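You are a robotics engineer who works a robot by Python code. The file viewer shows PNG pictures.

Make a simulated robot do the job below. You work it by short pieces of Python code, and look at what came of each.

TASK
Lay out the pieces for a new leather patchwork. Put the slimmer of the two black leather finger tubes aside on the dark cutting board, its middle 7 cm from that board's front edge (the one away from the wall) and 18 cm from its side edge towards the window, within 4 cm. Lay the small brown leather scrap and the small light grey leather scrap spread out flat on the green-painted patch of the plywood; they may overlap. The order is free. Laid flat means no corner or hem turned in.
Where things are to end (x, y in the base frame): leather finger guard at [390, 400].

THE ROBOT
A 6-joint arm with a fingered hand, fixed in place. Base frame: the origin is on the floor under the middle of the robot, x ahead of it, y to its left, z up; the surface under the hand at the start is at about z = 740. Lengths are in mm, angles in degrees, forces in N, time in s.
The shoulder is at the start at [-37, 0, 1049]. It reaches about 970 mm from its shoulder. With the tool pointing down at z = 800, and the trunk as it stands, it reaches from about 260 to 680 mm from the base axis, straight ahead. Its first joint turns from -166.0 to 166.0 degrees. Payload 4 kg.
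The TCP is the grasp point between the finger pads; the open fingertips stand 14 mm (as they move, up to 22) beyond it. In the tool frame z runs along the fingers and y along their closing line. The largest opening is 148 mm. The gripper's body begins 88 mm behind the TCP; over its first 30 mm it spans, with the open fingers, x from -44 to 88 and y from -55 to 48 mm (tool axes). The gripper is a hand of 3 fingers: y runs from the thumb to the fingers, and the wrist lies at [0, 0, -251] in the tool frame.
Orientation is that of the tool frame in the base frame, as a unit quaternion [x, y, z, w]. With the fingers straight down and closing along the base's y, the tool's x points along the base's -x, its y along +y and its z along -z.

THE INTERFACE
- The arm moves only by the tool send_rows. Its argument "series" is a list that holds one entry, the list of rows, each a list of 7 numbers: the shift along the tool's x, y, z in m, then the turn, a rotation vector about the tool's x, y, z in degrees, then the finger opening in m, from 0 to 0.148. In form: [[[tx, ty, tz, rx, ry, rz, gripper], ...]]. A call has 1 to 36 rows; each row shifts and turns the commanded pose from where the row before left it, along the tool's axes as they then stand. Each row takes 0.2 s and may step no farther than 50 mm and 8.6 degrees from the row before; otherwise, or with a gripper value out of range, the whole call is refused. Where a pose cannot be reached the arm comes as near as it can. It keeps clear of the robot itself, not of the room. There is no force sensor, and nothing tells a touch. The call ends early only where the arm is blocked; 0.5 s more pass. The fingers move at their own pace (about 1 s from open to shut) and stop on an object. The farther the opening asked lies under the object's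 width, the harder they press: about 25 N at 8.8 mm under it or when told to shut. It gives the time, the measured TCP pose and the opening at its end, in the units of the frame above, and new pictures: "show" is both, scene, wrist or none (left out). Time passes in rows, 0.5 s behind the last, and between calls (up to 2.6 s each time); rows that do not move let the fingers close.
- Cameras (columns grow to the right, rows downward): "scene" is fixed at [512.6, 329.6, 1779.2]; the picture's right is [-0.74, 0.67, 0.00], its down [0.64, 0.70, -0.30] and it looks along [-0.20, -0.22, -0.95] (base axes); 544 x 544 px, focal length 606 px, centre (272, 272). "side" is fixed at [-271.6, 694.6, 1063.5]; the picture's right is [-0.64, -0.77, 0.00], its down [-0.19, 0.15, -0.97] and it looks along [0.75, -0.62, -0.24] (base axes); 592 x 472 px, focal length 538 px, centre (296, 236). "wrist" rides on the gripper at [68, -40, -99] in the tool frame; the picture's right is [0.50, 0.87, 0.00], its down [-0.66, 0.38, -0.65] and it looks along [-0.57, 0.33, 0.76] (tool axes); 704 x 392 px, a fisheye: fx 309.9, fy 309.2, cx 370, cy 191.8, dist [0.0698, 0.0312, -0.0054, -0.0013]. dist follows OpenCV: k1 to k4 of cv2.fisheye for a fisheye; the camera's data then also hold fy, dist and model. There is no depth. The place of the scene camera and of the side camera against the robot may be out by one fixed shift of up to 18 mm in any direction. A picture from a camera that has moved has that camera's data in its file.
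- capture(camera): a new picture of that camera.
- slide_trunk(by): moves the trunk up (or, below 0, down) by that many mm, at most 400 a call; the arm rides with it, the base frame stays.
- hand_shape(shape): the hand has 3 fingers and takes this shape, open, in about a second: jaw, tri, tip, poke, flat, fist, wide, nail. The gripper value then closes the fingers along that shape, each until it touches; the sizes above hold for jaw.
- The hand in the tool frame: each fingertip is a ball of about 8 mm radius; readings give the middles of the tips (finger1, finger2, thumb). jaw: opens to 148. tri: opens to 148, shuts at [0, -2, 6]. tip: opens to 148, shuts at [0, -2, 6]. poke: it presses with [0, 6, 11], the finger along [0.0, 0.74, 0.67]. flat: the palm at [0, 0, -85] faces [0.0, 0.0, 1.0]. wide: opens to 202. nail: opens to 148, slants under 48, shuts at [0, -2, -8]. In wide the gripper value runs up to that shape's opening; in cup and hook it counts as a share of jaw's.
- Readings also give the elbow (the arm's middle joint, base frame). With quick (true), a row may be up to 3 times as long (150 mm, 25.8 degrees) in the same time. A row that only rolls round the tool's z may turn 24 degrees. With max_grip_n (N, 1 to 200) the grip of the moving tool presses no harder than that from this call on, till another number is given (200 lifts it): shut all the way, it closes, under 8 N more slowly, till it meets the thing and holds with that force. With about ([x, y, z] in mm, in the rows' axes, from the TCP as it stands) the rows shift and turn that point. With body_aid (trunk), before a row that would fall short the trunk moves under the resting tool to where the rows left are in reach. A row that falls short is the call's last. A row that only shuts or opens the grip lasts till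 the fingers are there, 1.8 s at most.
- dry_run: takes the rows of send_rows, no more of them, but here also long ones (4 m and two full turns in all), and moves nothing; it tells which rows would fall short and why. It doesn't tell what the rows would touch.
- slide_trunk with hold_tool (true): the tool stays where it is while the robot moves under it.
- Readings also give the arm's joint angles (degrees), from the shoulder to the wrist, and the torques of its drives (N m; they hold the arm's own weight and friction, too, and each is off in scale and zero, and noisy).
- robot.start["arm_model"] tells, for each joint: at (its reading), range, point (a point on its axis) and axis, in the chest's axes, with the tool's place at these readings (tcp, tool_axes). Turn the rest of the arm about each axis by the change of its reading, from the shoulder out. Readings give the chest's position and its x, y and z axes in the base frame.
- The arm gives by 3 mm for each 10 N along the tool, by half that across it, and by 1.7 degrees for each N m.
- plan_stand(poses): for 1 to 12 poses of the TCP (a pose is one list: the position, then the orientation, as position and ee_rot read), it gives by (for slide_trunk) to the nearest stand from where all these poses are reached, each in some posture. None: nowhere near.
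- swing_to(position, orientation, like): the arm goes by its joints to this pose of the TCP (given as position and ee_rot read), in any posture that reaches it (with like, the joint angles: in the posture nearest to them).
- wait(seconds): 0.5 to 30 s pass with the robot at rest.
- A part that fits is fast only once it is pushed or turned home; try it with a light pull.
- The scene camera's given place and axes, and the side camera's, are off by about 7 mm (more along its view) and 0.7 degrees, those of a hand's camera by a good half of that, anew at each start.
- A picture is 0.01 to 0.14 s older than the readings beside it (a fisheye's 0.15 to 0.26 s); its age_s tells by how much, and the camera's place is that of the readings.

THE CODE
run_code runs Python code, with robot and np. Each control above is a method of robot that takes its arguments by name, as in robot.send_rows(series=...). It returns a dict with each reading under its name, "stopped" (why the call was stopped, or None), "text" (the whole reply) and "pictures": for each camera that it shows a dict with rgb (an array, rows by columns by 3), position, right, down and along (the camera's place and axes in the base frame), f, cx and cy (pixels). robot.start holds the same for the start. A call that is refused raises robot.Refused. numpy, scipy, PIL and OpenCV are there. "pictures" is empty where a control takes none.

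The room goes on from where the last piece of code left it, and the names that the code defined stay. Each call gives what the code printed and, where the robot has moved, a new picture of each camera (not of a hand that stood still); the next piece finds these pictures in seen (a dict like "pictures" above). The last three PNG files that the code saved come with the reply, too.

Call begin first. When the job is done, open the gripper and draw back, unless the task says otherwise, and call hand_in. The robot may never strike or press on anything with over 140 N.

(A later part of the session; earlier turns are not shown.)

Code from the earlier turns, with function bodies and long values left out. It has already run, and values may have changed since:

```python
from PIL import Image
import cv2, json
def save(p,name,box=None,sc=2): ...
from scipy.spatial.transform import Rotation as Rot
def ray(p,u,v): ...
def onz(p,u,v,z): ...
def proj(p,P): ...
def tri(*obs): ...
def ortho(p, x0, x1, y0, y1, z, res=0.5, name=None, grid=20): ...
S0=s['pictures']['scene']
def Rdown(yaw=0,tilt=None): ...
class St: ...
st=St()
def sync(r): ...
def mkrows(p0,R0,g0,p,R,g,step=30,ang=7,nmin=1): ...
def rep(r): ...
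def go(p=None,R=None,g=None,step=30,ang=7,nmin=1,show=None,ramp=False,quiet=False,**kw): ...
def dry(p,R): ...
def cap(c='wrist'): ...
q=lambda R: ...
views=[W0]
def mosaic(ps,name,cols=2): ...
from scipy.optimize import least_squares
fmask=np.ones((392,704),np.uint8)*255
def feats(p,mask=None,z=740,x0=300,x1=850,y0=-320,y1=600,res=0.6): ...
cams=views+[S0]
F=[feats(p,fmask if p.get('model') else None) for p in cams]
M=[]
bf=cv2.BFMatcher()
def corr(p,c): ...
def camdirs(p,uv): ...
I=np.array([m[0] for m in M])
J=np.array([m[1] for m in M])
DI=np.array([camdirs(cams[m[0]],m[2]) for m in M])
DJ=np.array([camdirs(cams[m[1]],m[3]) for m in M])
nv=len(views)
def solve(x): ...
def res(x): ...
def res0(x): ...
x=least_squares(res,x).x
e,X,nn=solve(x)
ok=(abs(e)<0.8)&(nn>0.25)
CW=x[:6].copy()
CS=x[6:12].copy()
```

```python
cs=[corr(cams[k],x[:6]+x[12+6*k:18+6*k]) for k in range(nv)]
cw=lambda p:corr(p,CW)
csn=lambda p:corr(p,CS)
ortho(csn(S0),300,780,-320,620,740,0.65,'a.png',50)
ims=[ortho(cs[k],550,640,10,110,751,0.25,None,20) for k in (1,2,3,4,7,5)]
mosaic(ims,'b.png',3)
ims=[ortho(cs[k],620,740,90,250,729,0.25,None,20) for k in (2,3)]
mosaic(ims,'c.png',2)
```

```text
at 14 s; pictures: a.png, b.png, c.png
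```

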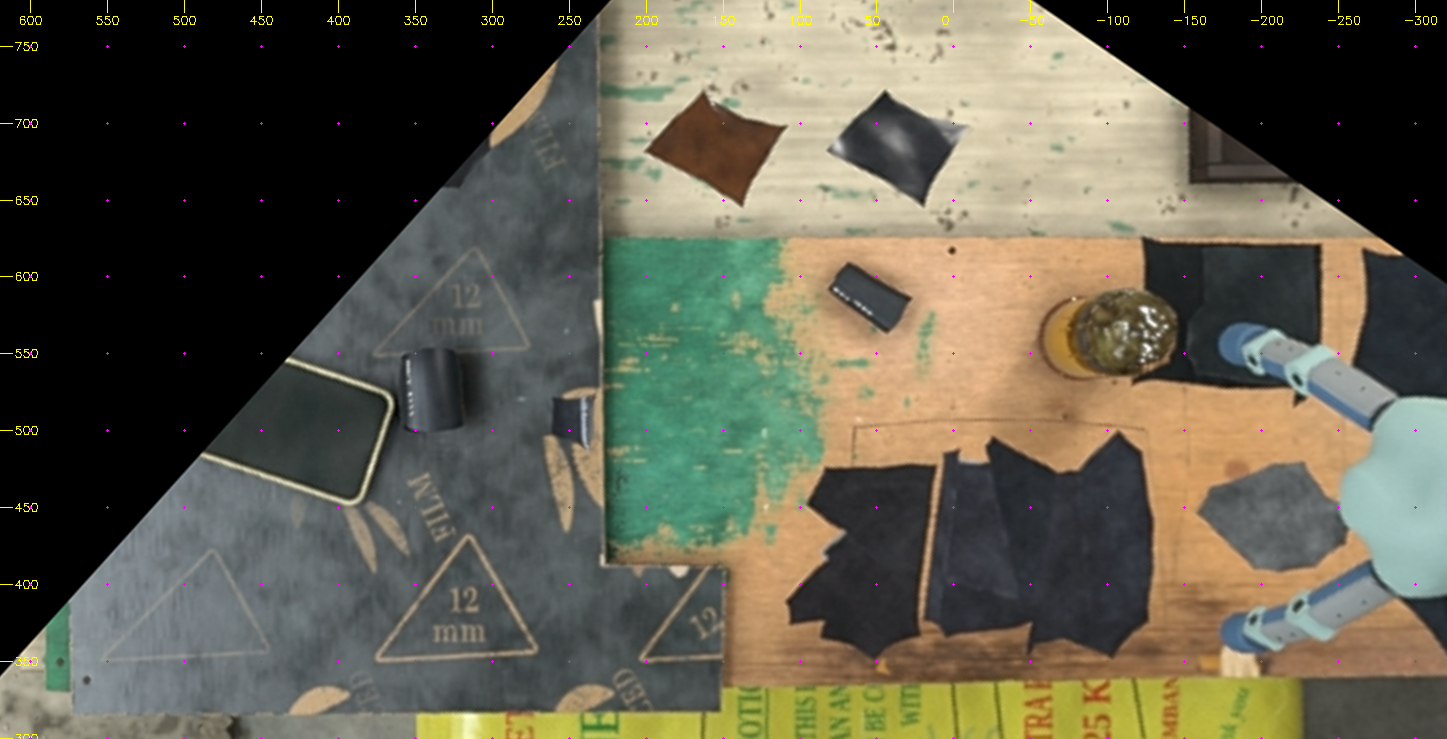

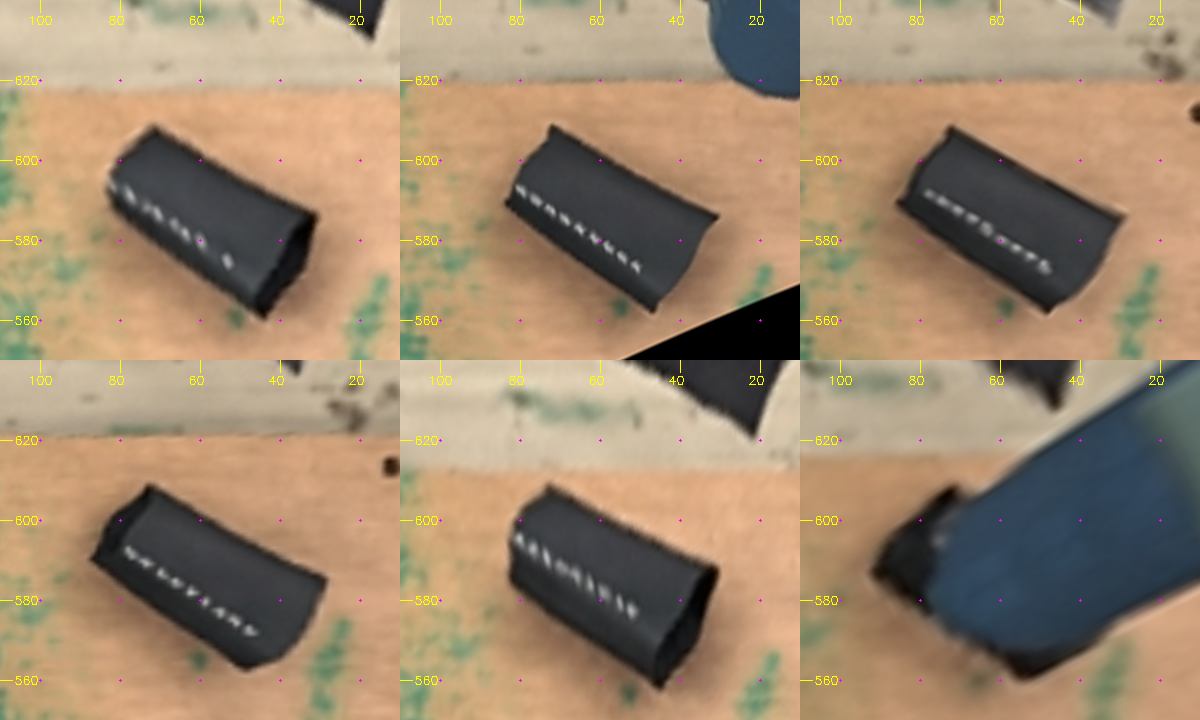

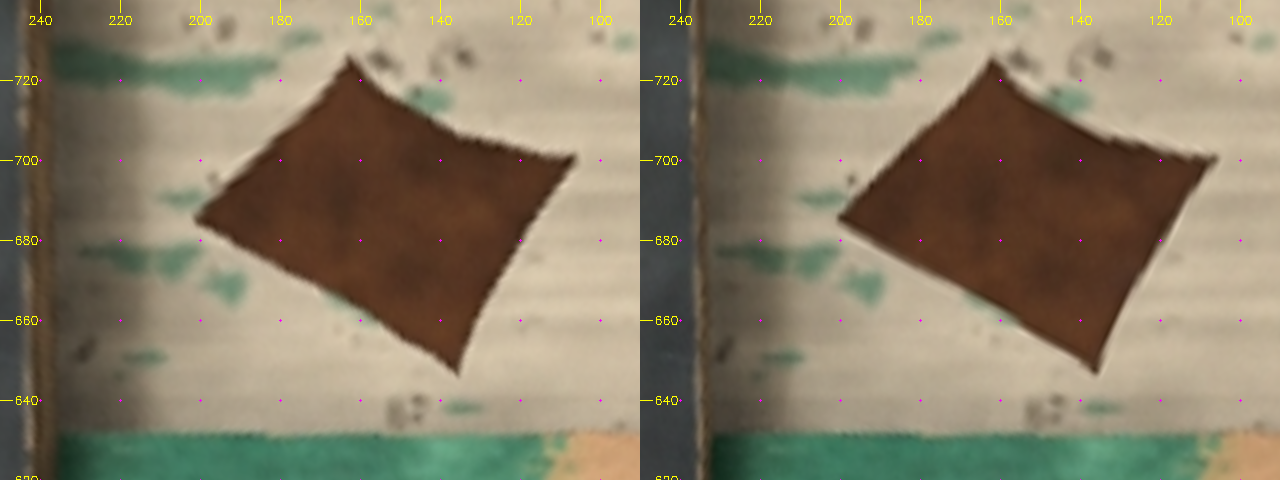

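```python
ims=[]
for sh in ('jaw','tip','tri','nail'):
    r=robot.hand_shape(shape=sh); st.g=0.148
    print(sh,r['finger_gap'],r['fingertips'])
    for g in (0.08,0.05,0.035,0.02,0.0):
        r=go(g=g,quiet=True,show='wrist' if g in(0.035,0) else None); print('  ',g,r['finger_gap'],r['fingertips'])
        if g in (0.035,0): ims.append(r['pictures']['wrist'])
mosaic(ims,'a.png')
```

```text
jaw 147.9 [[70.4, 40.6, 5.7], [-71.8, 40.4, 6.4], [-0.5, -82.8, 6.3]]
   0.08 79.3 [[41.4, 23.6, 6.0], [-41.4, 23.6, 5.5], [0.5, -48.2, 5.6]]
   0.05 51.0 [[27.7, 16.0, 4.7], [-27.5, 15.9, 5.0], [-0.7, -32.9, 6.4]]
   0.035 32.6 [[21.4, 12.1, 6.3], [-21.0, 12.4, 6.3], [0.6, -25.0, 5.4]]
   0.02 18.8 [[8.2, 3.9, 2.1], [-8.2, 3.8, 2.2], [0.4, -11.3, 4.0]]
   0.0 0.0 [[6.1, 3.8, 5.8], [-6.1, 3.8, 5.5], [-0.2, -5.4, 6.2]]
tip 137.1 [[63.8, 36.8, 8.7], [-67.1, 39.2, 7.2], [-0.1, -77.5, 8.5]]
   0.08 79.3 [[41.3, 23.6, 5.3], [-41.1, 23.2, 5.8], [-0.3, -48.5, 5.7]]
   0.05 49.4 [[27.9, 16.0, 4.6], [-27.1, 15.9, 5.2], [0.1, -32.9, 6.6]]
   0.035 35.1 [[21.6, 12.5, 5.1], [-21.3, 12.2, 5.3], [-0.2, -24.3, 6.4]]
   0.02 21.0 [[13.8, 8.2, 4.3], [-13.4, 7.6, 3.6], [0.5, -15.7, 5.3]]
   0.0 0.1 [[4.9, 4.1, 6.4], [-4.7, 3.1, 6.5], [-0.6, -6.9, 5.7]]
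tri 138.8 [[64.3, 37.2, 9.4], [-65.1, 36.6, 8.5], [0.0, -78.8, 7.1]]
   0.08 78.9 [[40.5, 24.6, 6.7], [-40.4, 24.8, 5.7], [0.3, -46.9, 5.2]]
   0.05 48.9 [[28.2, 15.7, 6.0], [-27.8, 15.5, 5.7], [-0.6, -32.1, 6.1]]
   0.035 35.1 [[22.0, 12.9, 6.3], [-23.7, 13.6, 6.4], [0.6, -25.1, 6.2]]
   0.02 19.5 [[11.7, 6.9, 4.3], [-13.6, 6.8, 3.9], [0.4, -15.0, 4.9]]
   0.0 0.2 [[4.5, 2.2, 7.4], [-6.3, 2.8, 5.9], [0.4, -5.7, 6.3]]
nail 139.2 [[66.7, 38.5, 8.2], [-63.0, 37.7, 9.0], [-0.3, -77.8, 6.6]]
   0.08 76.9 [[40.2, 23.7, 5.2], [-39.8, 22.7, 5.7], [-0.1, -47.7, 6.6]]
   0.05 49.9 [[28.3, 16.2, -7.0], [-28.3, 16.7, -6.8], [0.0, -33.8, -6.4]]
   0.035 35.7 [[20.1, 12.0, -10.0], [-20.2, 12.5, -9.8], [0.1, -25.7, -8.8]]
   0.02 18.5 [[11.9, 7.1, -10.0], [-11.6, 7.2, -9.5], [0.3, -16.9, -8.9]]
   0.0 0.0 [[6.9, 4.3, -7.1], [-7.0, 4.1, -7.4], [0.8, -6.4, -6.8]]
at 45 s; pictures: scene, wrist, side, a.png
```

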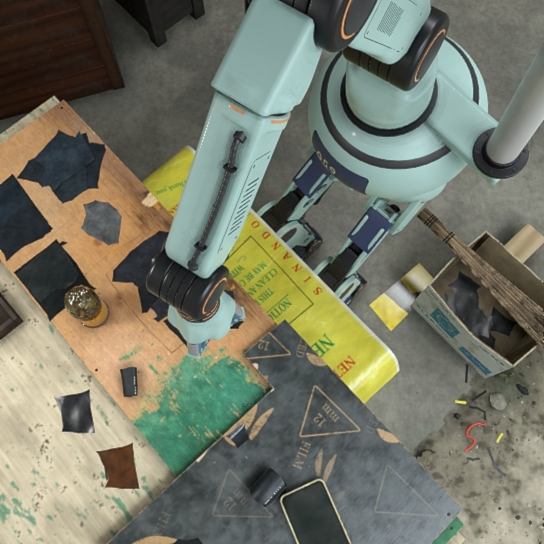

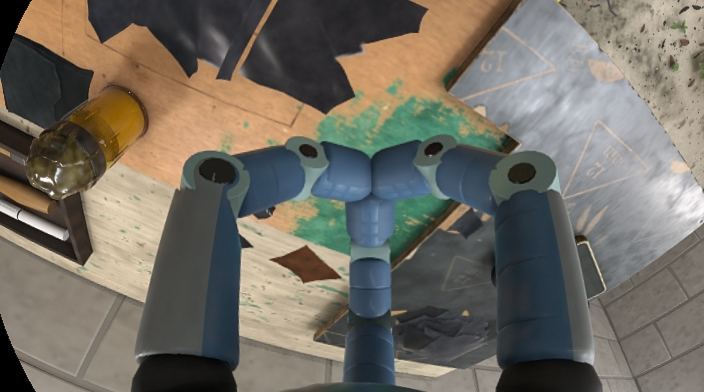

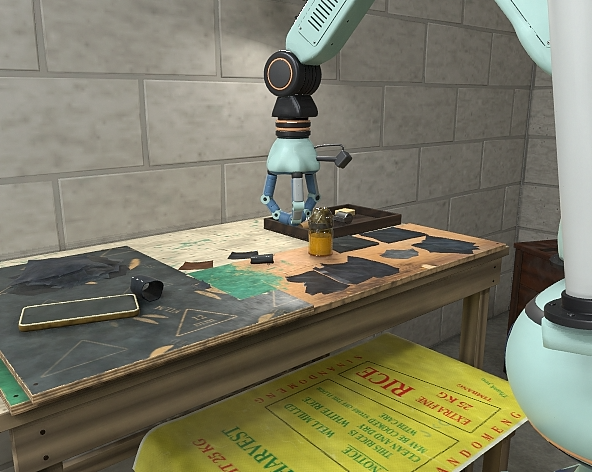

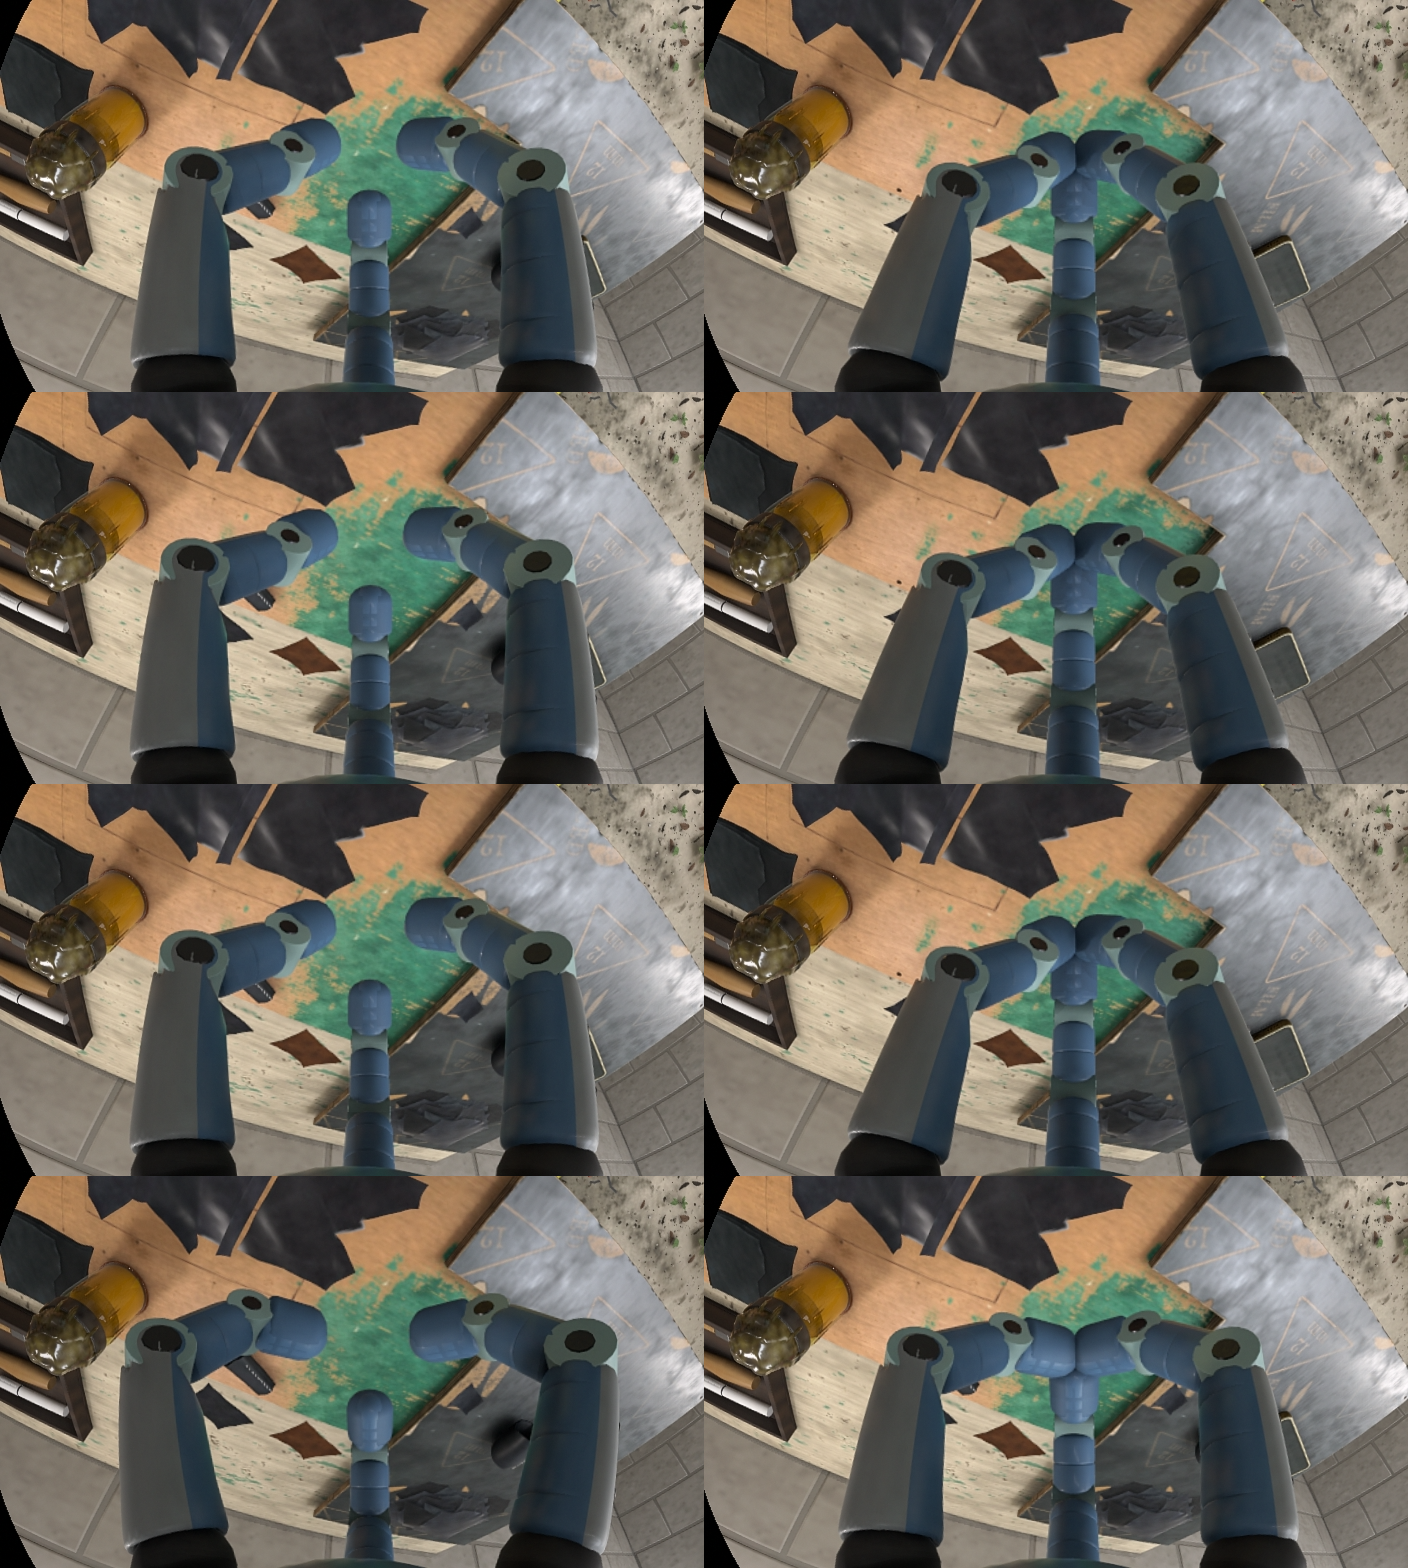

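```python
r=robot.hand_shape(shape='jaw'); st.g=0.148
go(g=0.056)
yt=np.array([np.cos(np.radians(59)),np.sin(np.radians(59)),0])
G=np.array([586.3,57.8,757])-6*yt
go([G[0],G[1],860],Rdown(-31))
r=go([G[0],G[1],795],show='wrist',step=20)
def tips(r):
    return np.array(r['position'])+Rot.from_quat(r['ee_rot']).apply(r['fingertips'])
print(tips(r))
ortho(cw(r['pictures']['wrist']),540,640,0,120,751,0.2,'a.png',10)
```

```text
t 48.2 pos [431.5, 100.4, 859.3] err [ 1.5  0.4 -0.7] rerr [-0.11  0.   -0.11] gap 54.6 stop None
t 49.7 pos [582.5, 51.8, 858.6] err [-0.71 -0.86 -1.4 ] rerr [-0.24  0.42 -0.21] gap 56.9 stop None
t 51.0 pos [584.0, 52.2, 794.3] err [ 0.79 -0.46 -0.7 ] rerr [-0.3  0.2 -0.1] gap 56.9 stop None
[[566.63  82.84 787.9 ]
 [620.89  51.98 789.47]
 [565.54  21.02 789.03]]
at 51 s; pictures: scene, wrist, side, a.png
```

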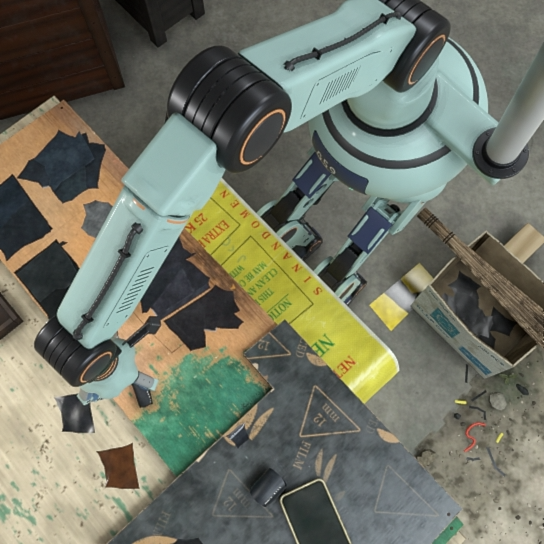

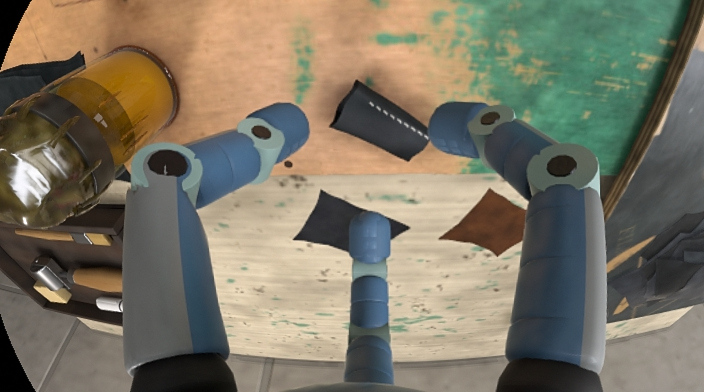

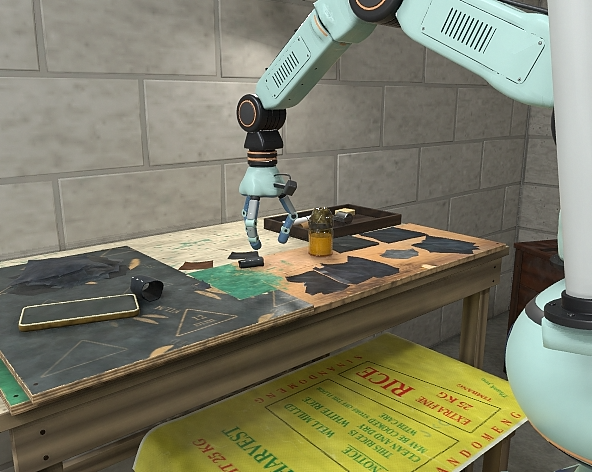

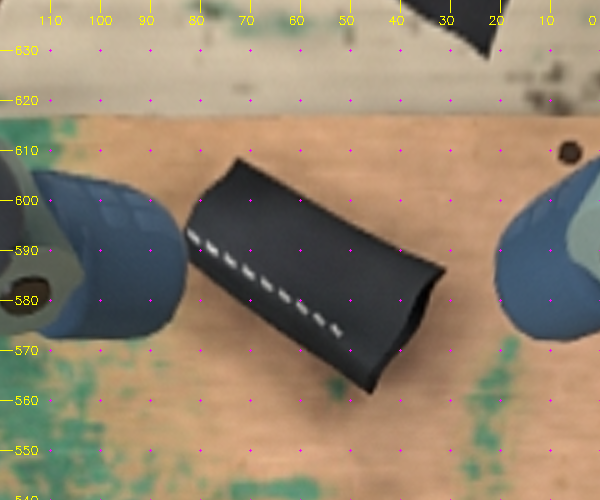

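```python
r=go([G[0],G[1],757.5],show='wrist',step=10); a=r['pictures']['wrist']; print(tips(r))
r=go(g=0.0,max_grip_n=6,nmin=3,show='wrist'); b=r['pictures']['wrist']; print(r['fingertips'])
r=go(nmin=3,show='wrist'); c=r['pictures']['wrist']; print(r['fingertips'])
mosaic([a,b,c],'a.png')
```

```text
t 52.2 pos [583.7, 53.0, 757.7] err [0.49 0.34 0.2 ] rerr [-0.3  0.2 -0.1] gap 56.9 stop None
[[566.33  83.64 751.3 ]
 [620.59  52.78 752.87]
 [565.24  21.82 752.43]]
t 56.1 pos [583.7, 53.0, 758.2] err [0.49 0.34 0.7 ] rerr [-0.3  0.2 -0.1] gap 0.0 stop None
[[6.5, 4.6, 8.2], [-8.7, 4.9, 6.7], [-0.2, -5.8, 6.8]]
t 57.1 pos [583.7, 53.0, 758.1] err [0.49 0.34 0.6 ] rerr [-0.3  0.2 -0.1] gap 0.0 stop None
[[4.8, 4.9, 6.3], [-6.9, 4.3, 6.0], [-0.2, -5.4, 7.1]]
at 57 s; pictures: scene, wrist, side, a.png
```

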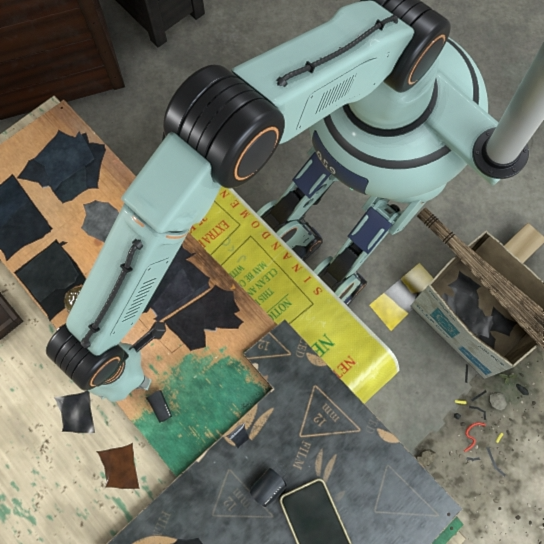

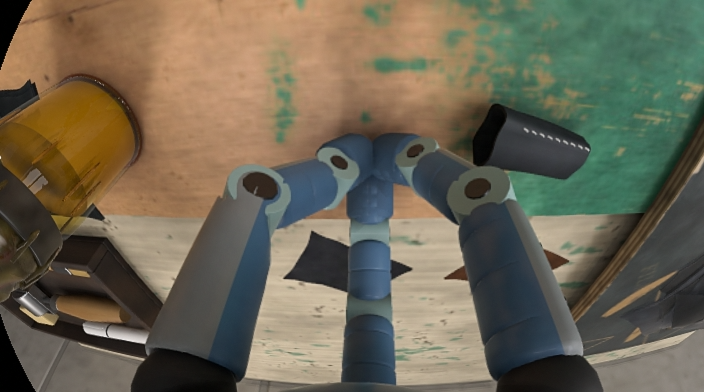

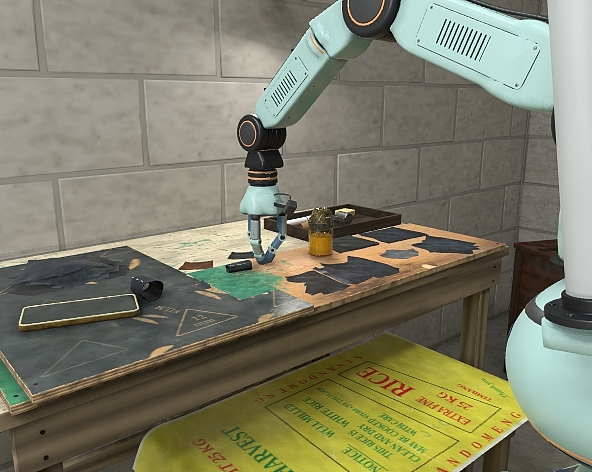

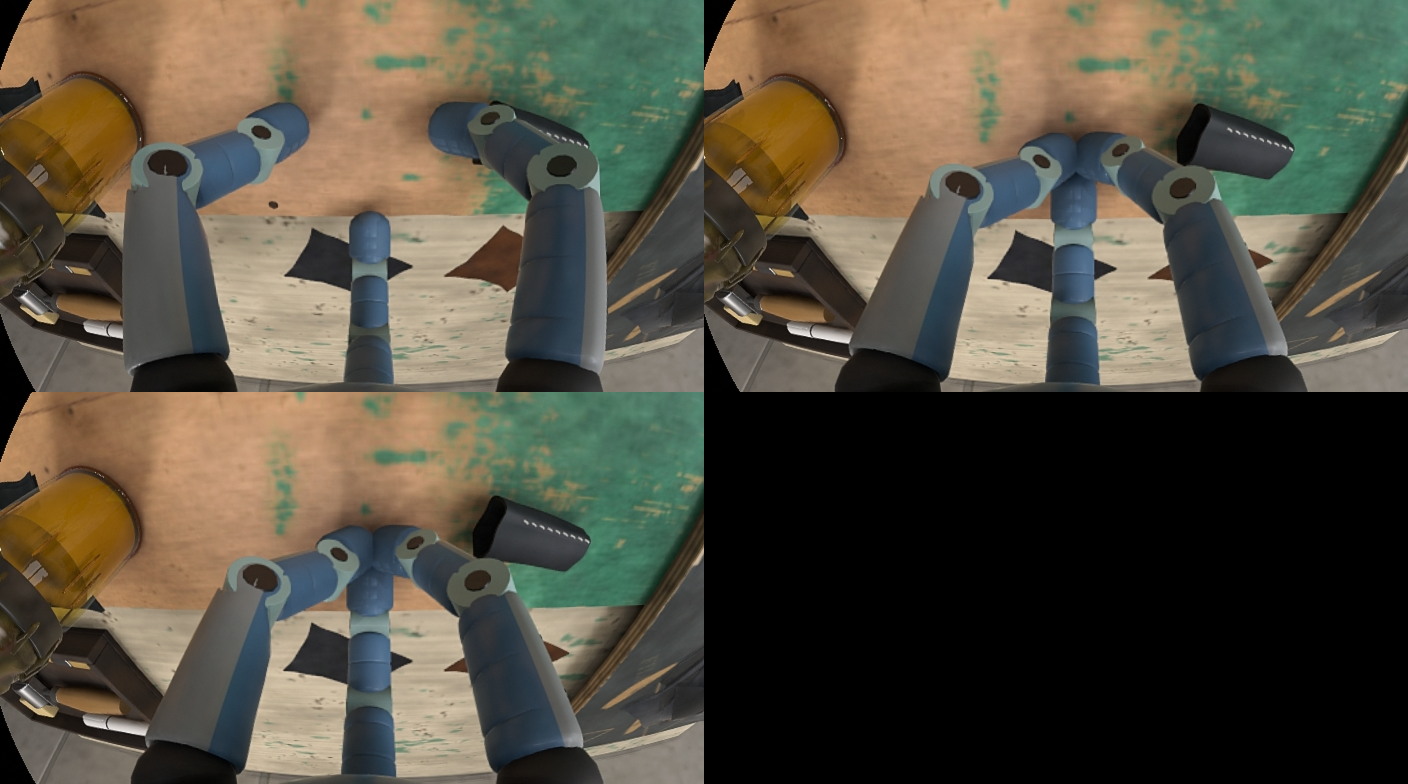

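```python
r=go([G[0],G[1],810],step=15)
r=go([560,110,820],g=0.148,show='wrist',max_grip_n=200); v1=cw(r['pictures']['wrist'])
r=go([570,130,820],Rdown(-80),show='wrist'); v2=cw(r['pictures']['wrist'])
mosaic([ortho(v,530,640,60,180,751,0.2,None,10) for v in (cw(a),v1,v2)],'a.png',3)
ortho(csn(cap('scene')),300,780,-320,620,740,0.65,'b.png',50);
```

```text
t 60.4 pos [584.1, 54.1, 810.5] err [0.89 1.44 0.5 ] rerr [-0.33  0.09 -0.1 ] gap 0.0 stop None
t 61.5 pos [560.0, 109.7, 820.3] err [ 0.  -0.3  0.3] rerr [-0.33  0.09 -0.1 ] gap 145.3 stop None
t 63.4 pos [569.6, 129.4, 819.6] err [-0.4 -0.6 -0.4] rerr [-0.09  0.07 -0.18] gap 147.4 stop None
at 63 s; pictures: scene, wrist, side, a.png, b.png
```

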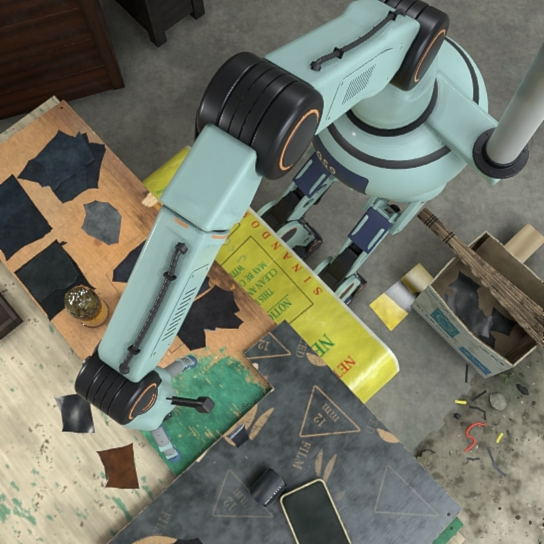

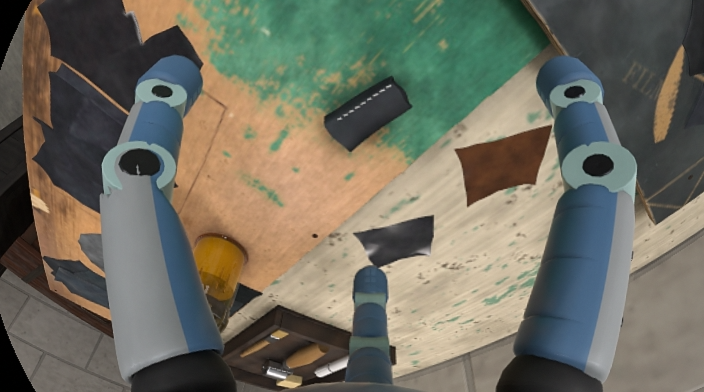

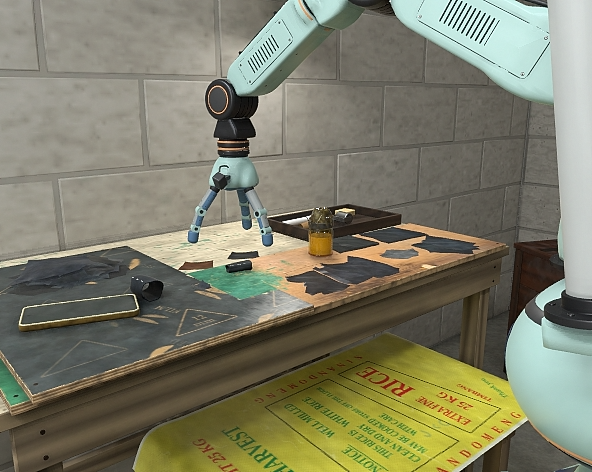

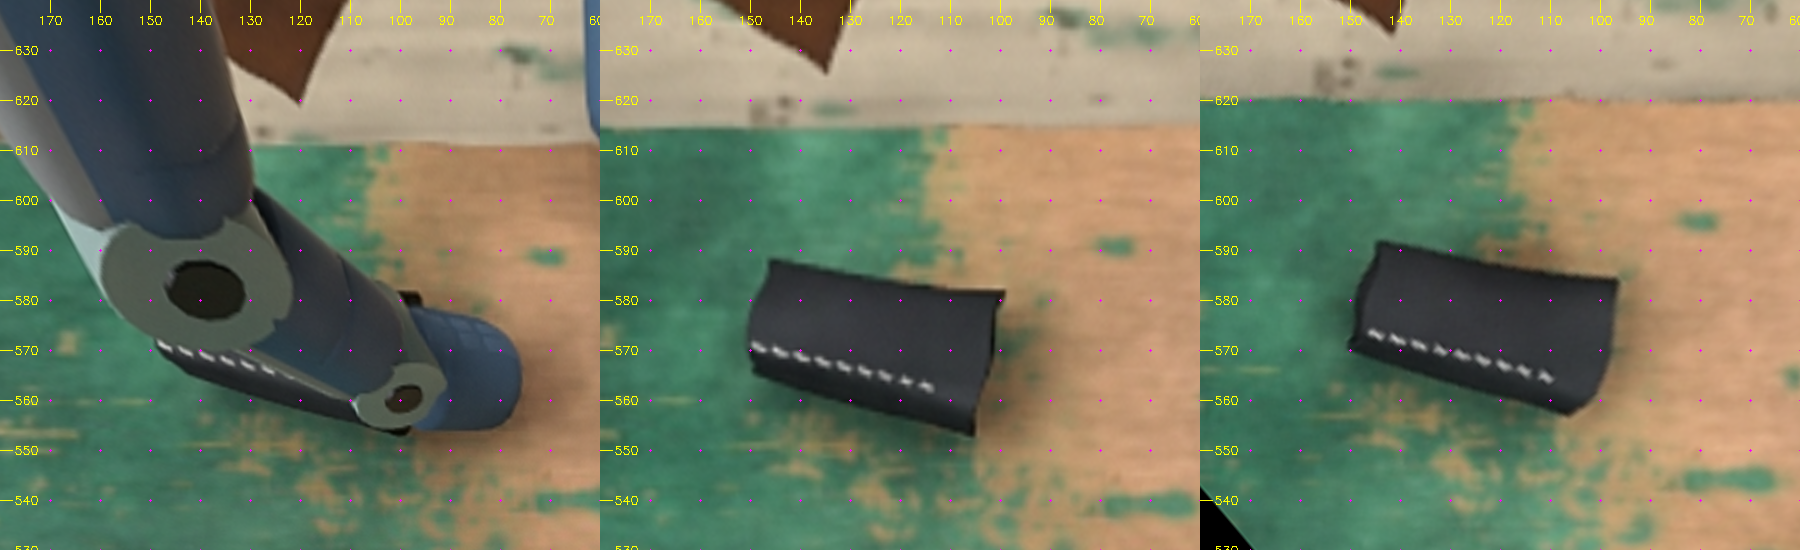

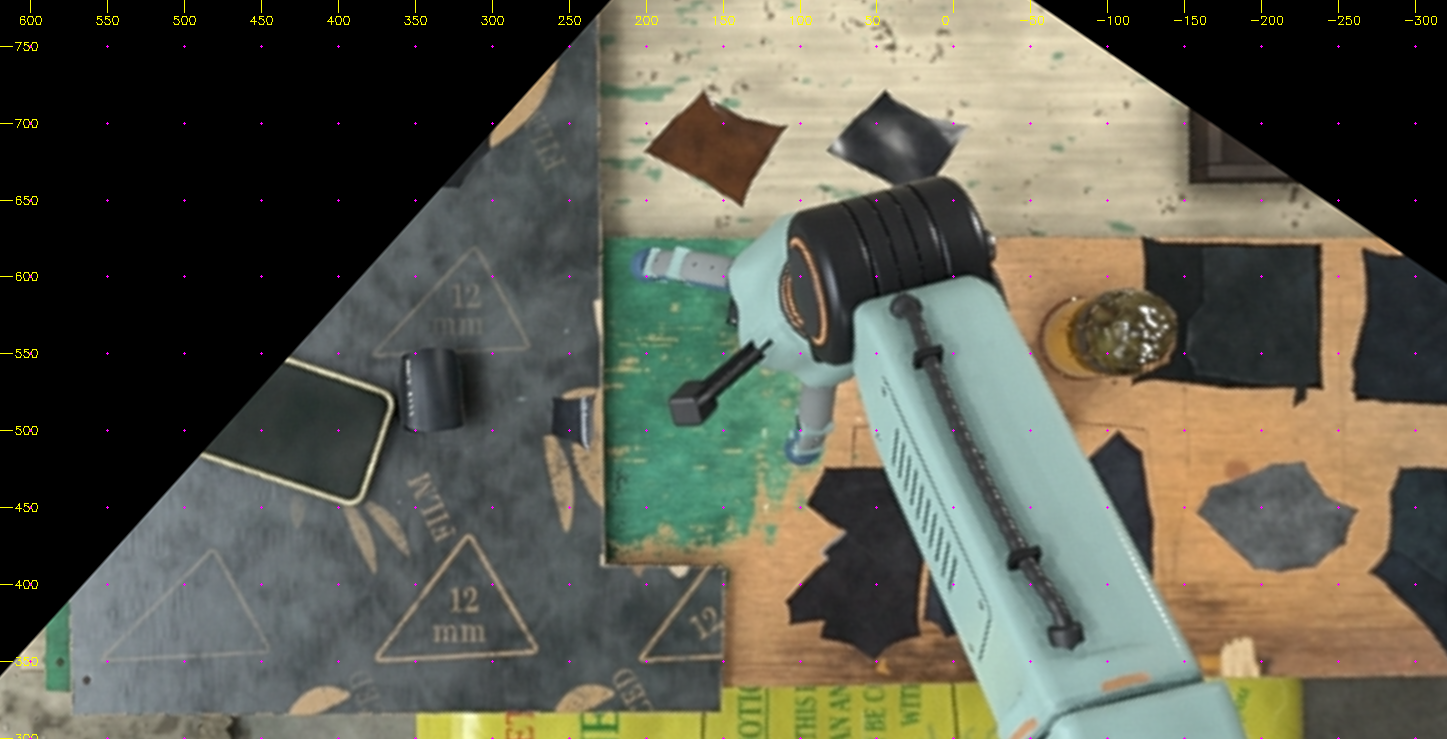

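```python
ang=78.5
yt=np.array([np.cos(np.radians(ang)),np.sin(np.radians(ang)),0])
G=np.array([573.5,124,757])-5*yt
go([G[0],G[1],815],Rdown(ang-90),g=0.062)
r=go([G[0],G[1],780],show='wrist',step=10); a=r['pictures']['wrist']
r=go([G[0],G[1],757.5],show='wrist',step=6); b=r['pictures']['wrist']; print(tips(r))
mosaic([ortho(cw(v),520,630,60,180,751,0.2,None,10) for v in (a,b)],'a.png',2)
```

```text
t 65.8 pos [574.0, 120.0, 814.3] err [ 1.5  0.9 -0.7] rerr [ 0.13  0.1  -0.09] gap 62.5 stop None
t 67.0 pos [573.0, 119.1, 779.4] err [ 0.5 -0.  -0.6] rerr [ 0.01  0.11 -0.21] gap 62.5 stop None
t 68.2 pos [573.2, 120.2, 758.2] err [0.7 1.1 0.7] rerr [ 0.01  0.11 -0.21] gap 62.5 stop None
[[544.46 145.66 752.06]
 [609.95 131.99 752.73]
 [565.38  82.5  752.31]]
at 68 s; pictures: scene, wrist, side, a.png
```

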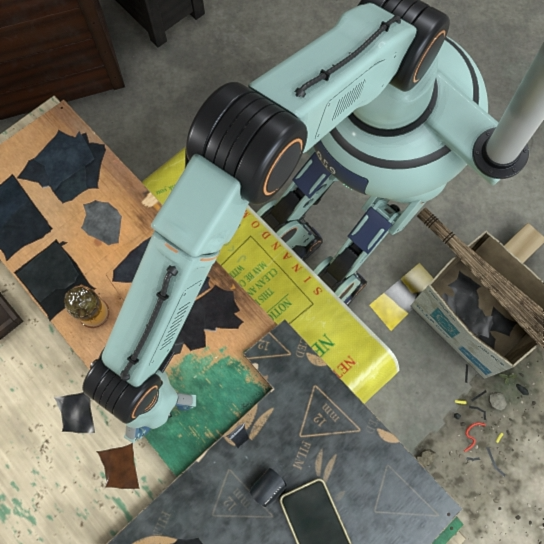

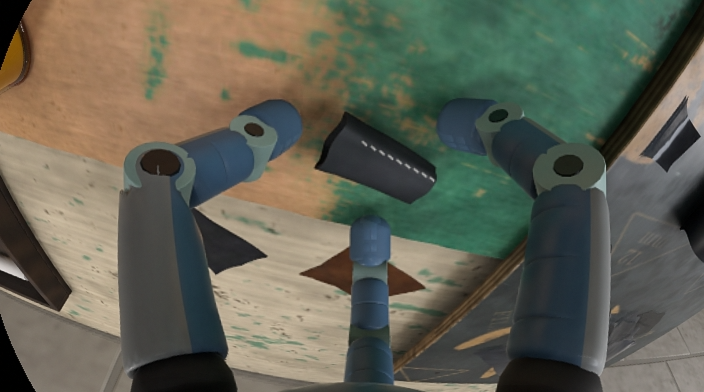

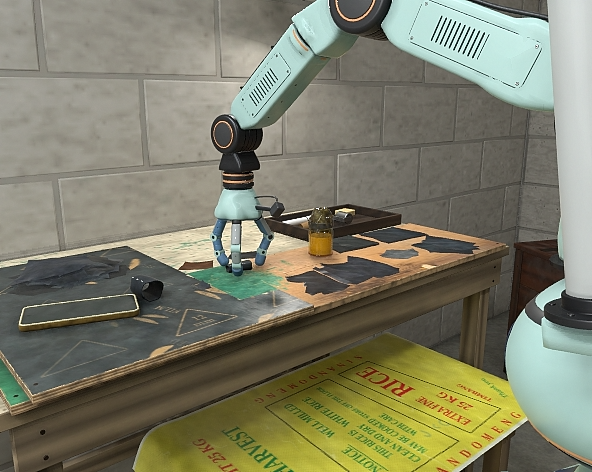

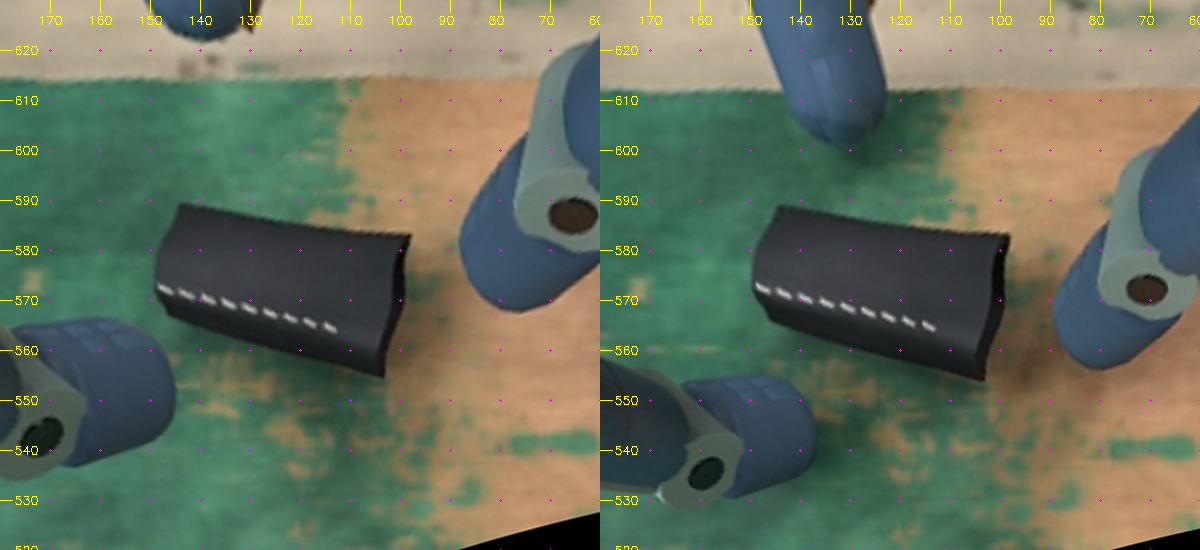

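```python
r=go(g=0.02,max_grip_n=6,nmin=1,show='wrist'); a=r['pictures']['wrist']; print(r['fingertips'])
r=go(g=0.01,nmin=2,show='wrist'); b=r['pictures']['wrist']; print(r['fingertips'])
mosaic([a,b],'a.png')
```

```text
t 69.5 pos [573.3, 120.3, 758.5] err [0.8 1.2 1. ] rerr [ 0.01  0.11 -0.21] gap 30.3 stop None
[[18.5, 9.9, 5.4], [-18.3, 10.3, 5.1], [1.1, -19.1, 5.2]]
t 70.0 pos [573.2, 120.3, 758.5] err [0.7 1.2 1. ] rerr [ 0.01  0.11 -0.21] gap 30.3 stop None
[[17.9, 9.6, 5.2], [-18.3, 10.3, 5.1], [1.1, -19.1, 5.2]]
at 70 s; pictures: scene, wrist, side, a.png
```

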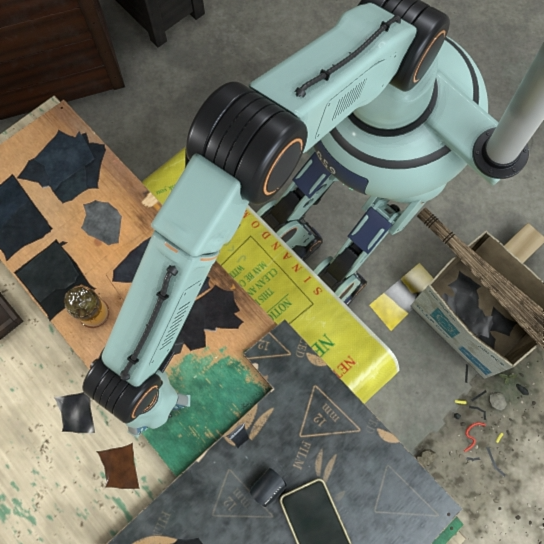

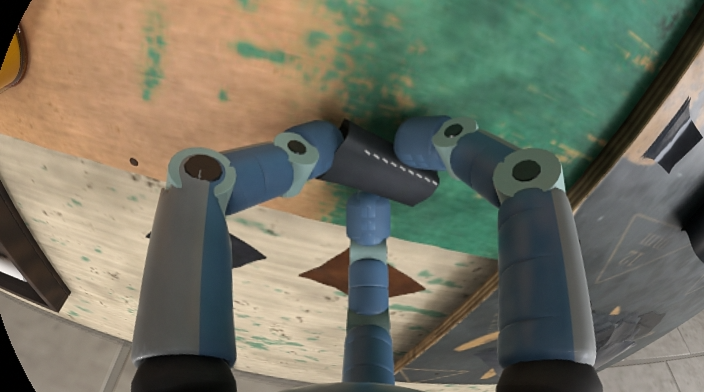

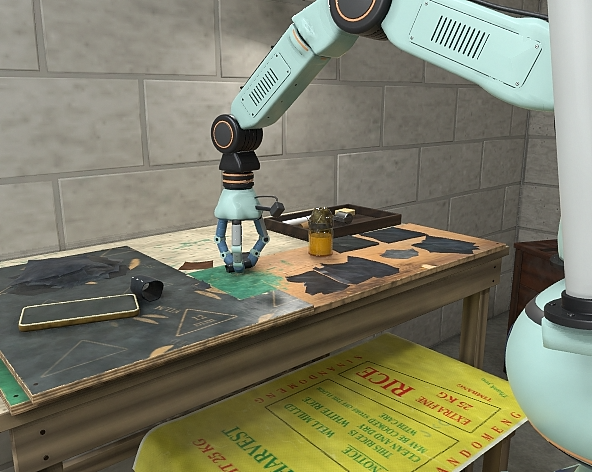

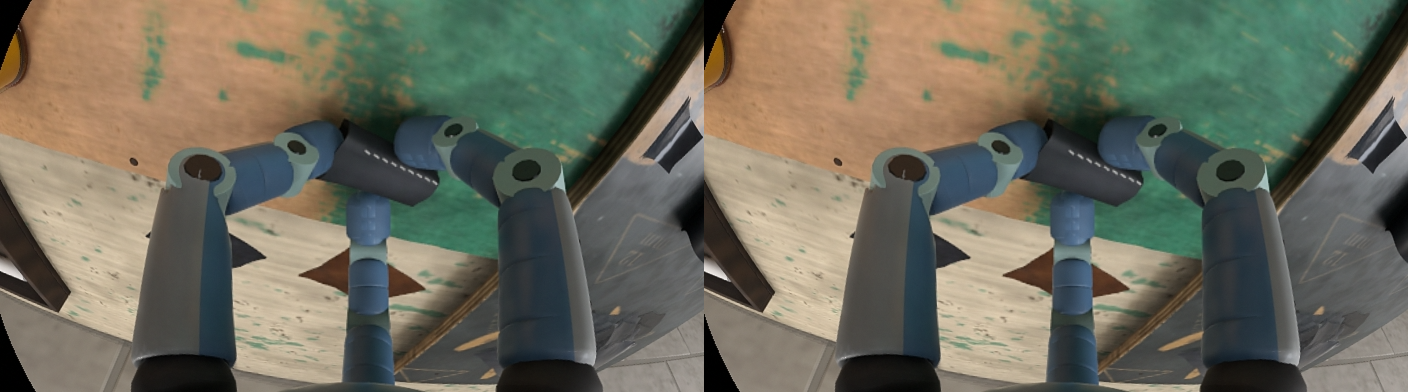

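```python
r=go([G[0],G[1],772],step=5,show='wrist'); a=r['pictures']['wrist']; print(r['fingertips'])
r=go([G[0],G[1],800],step=8,show='wrist'); b=r['pictures']['wrist']; print(r['fingertips'])
mosaic([a,b],'a.png')
```

```text
t 71.0 pos [573.5, 117.9, 773.2] err [ 1.  -1.2  1.2] rerr [ 0.01  0.11 -0.21] gap 30.3 stop None
[[17.9, 9.6, 5.2], [-18.3, 10.3, 5.1], [-0.2, -19.6, 3.8]]
t 72.2 pos [572.4, 117.8, 800.7] err [-0.1 -1.3  0.7] rerr [ 0.01  0.11 -0.21] gap 28.5 stop None
[[17.9, 9.6, 5.2], [-18.3, 10.3, 5.1], [-0.5, -19.6, 4.0]]
at 72 s; pictures: scene, wrist, side, a.png
```

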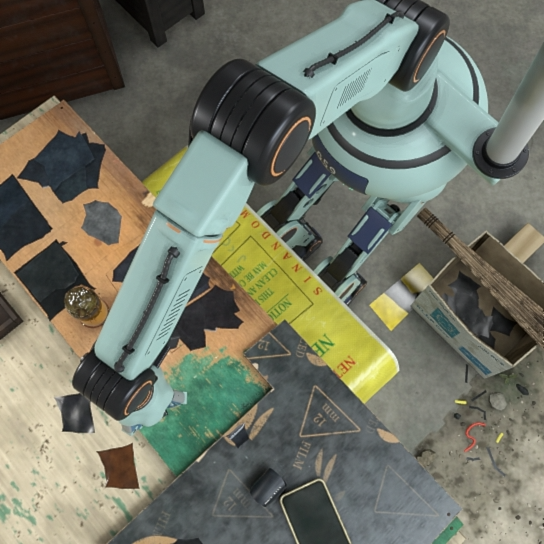

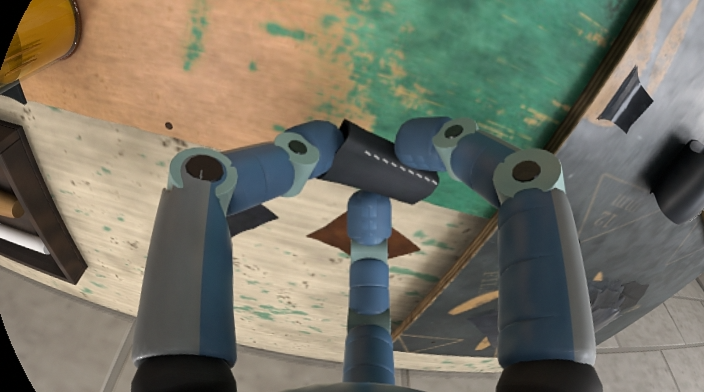

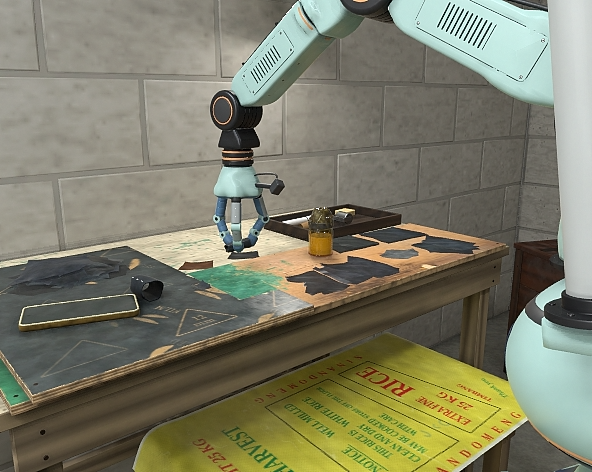

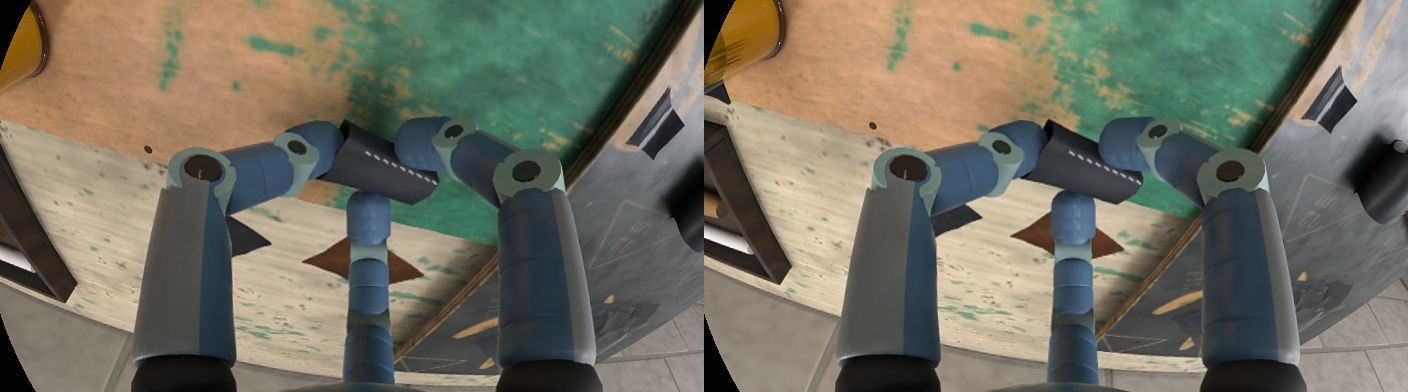

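```python
T=np.array([390,400,0])-6*yt
go([G[0],G[1],830],step=12)
go([T[0],T[1],830],step=20)
r=go([T[0],T[1],785],step=10,show='wrist'); a=r['pictures']['wrist']
r=go([T[0],T[1],769.5],step=4,show='wrist'); b=r['pictures']['wrist']; print(r['fingertips'])
mosaic([a,b],'a.png')
```

```text
t 73.2 pos [572.2, 119.8, 829.8] err [-0.3  0.7 -0.2] rerr [ 0.01  0.11 -0.21] gap 28.5 stop None
t 77.0 pos [388.9, 394.2, 828.8] err [ 0.1   0.08 -1.2 ] rerr [ 0.01  0.11 -0.21] gap 29.2 stop None
t 78.4 pos [389.6, 394.0, 784.0] err [ 0.8  -0.12 -1.  ] rerr [ 0.02  0.23 -0.21] gap 29.2 stop None
t 79.6 pos [390.6, 393.8, 768.3] err [ 1.8  -0.32 -1.2 ] rerr [ 0.23 -0.02 -0.21] gap 30.4 stop None
[[17.4, 10.2, 3.6], [-17.6, 10.1, 4.0], [0.4, -20.8, 4.9]]
at 80 s; pictures: scene, wrist, side, a.png
```

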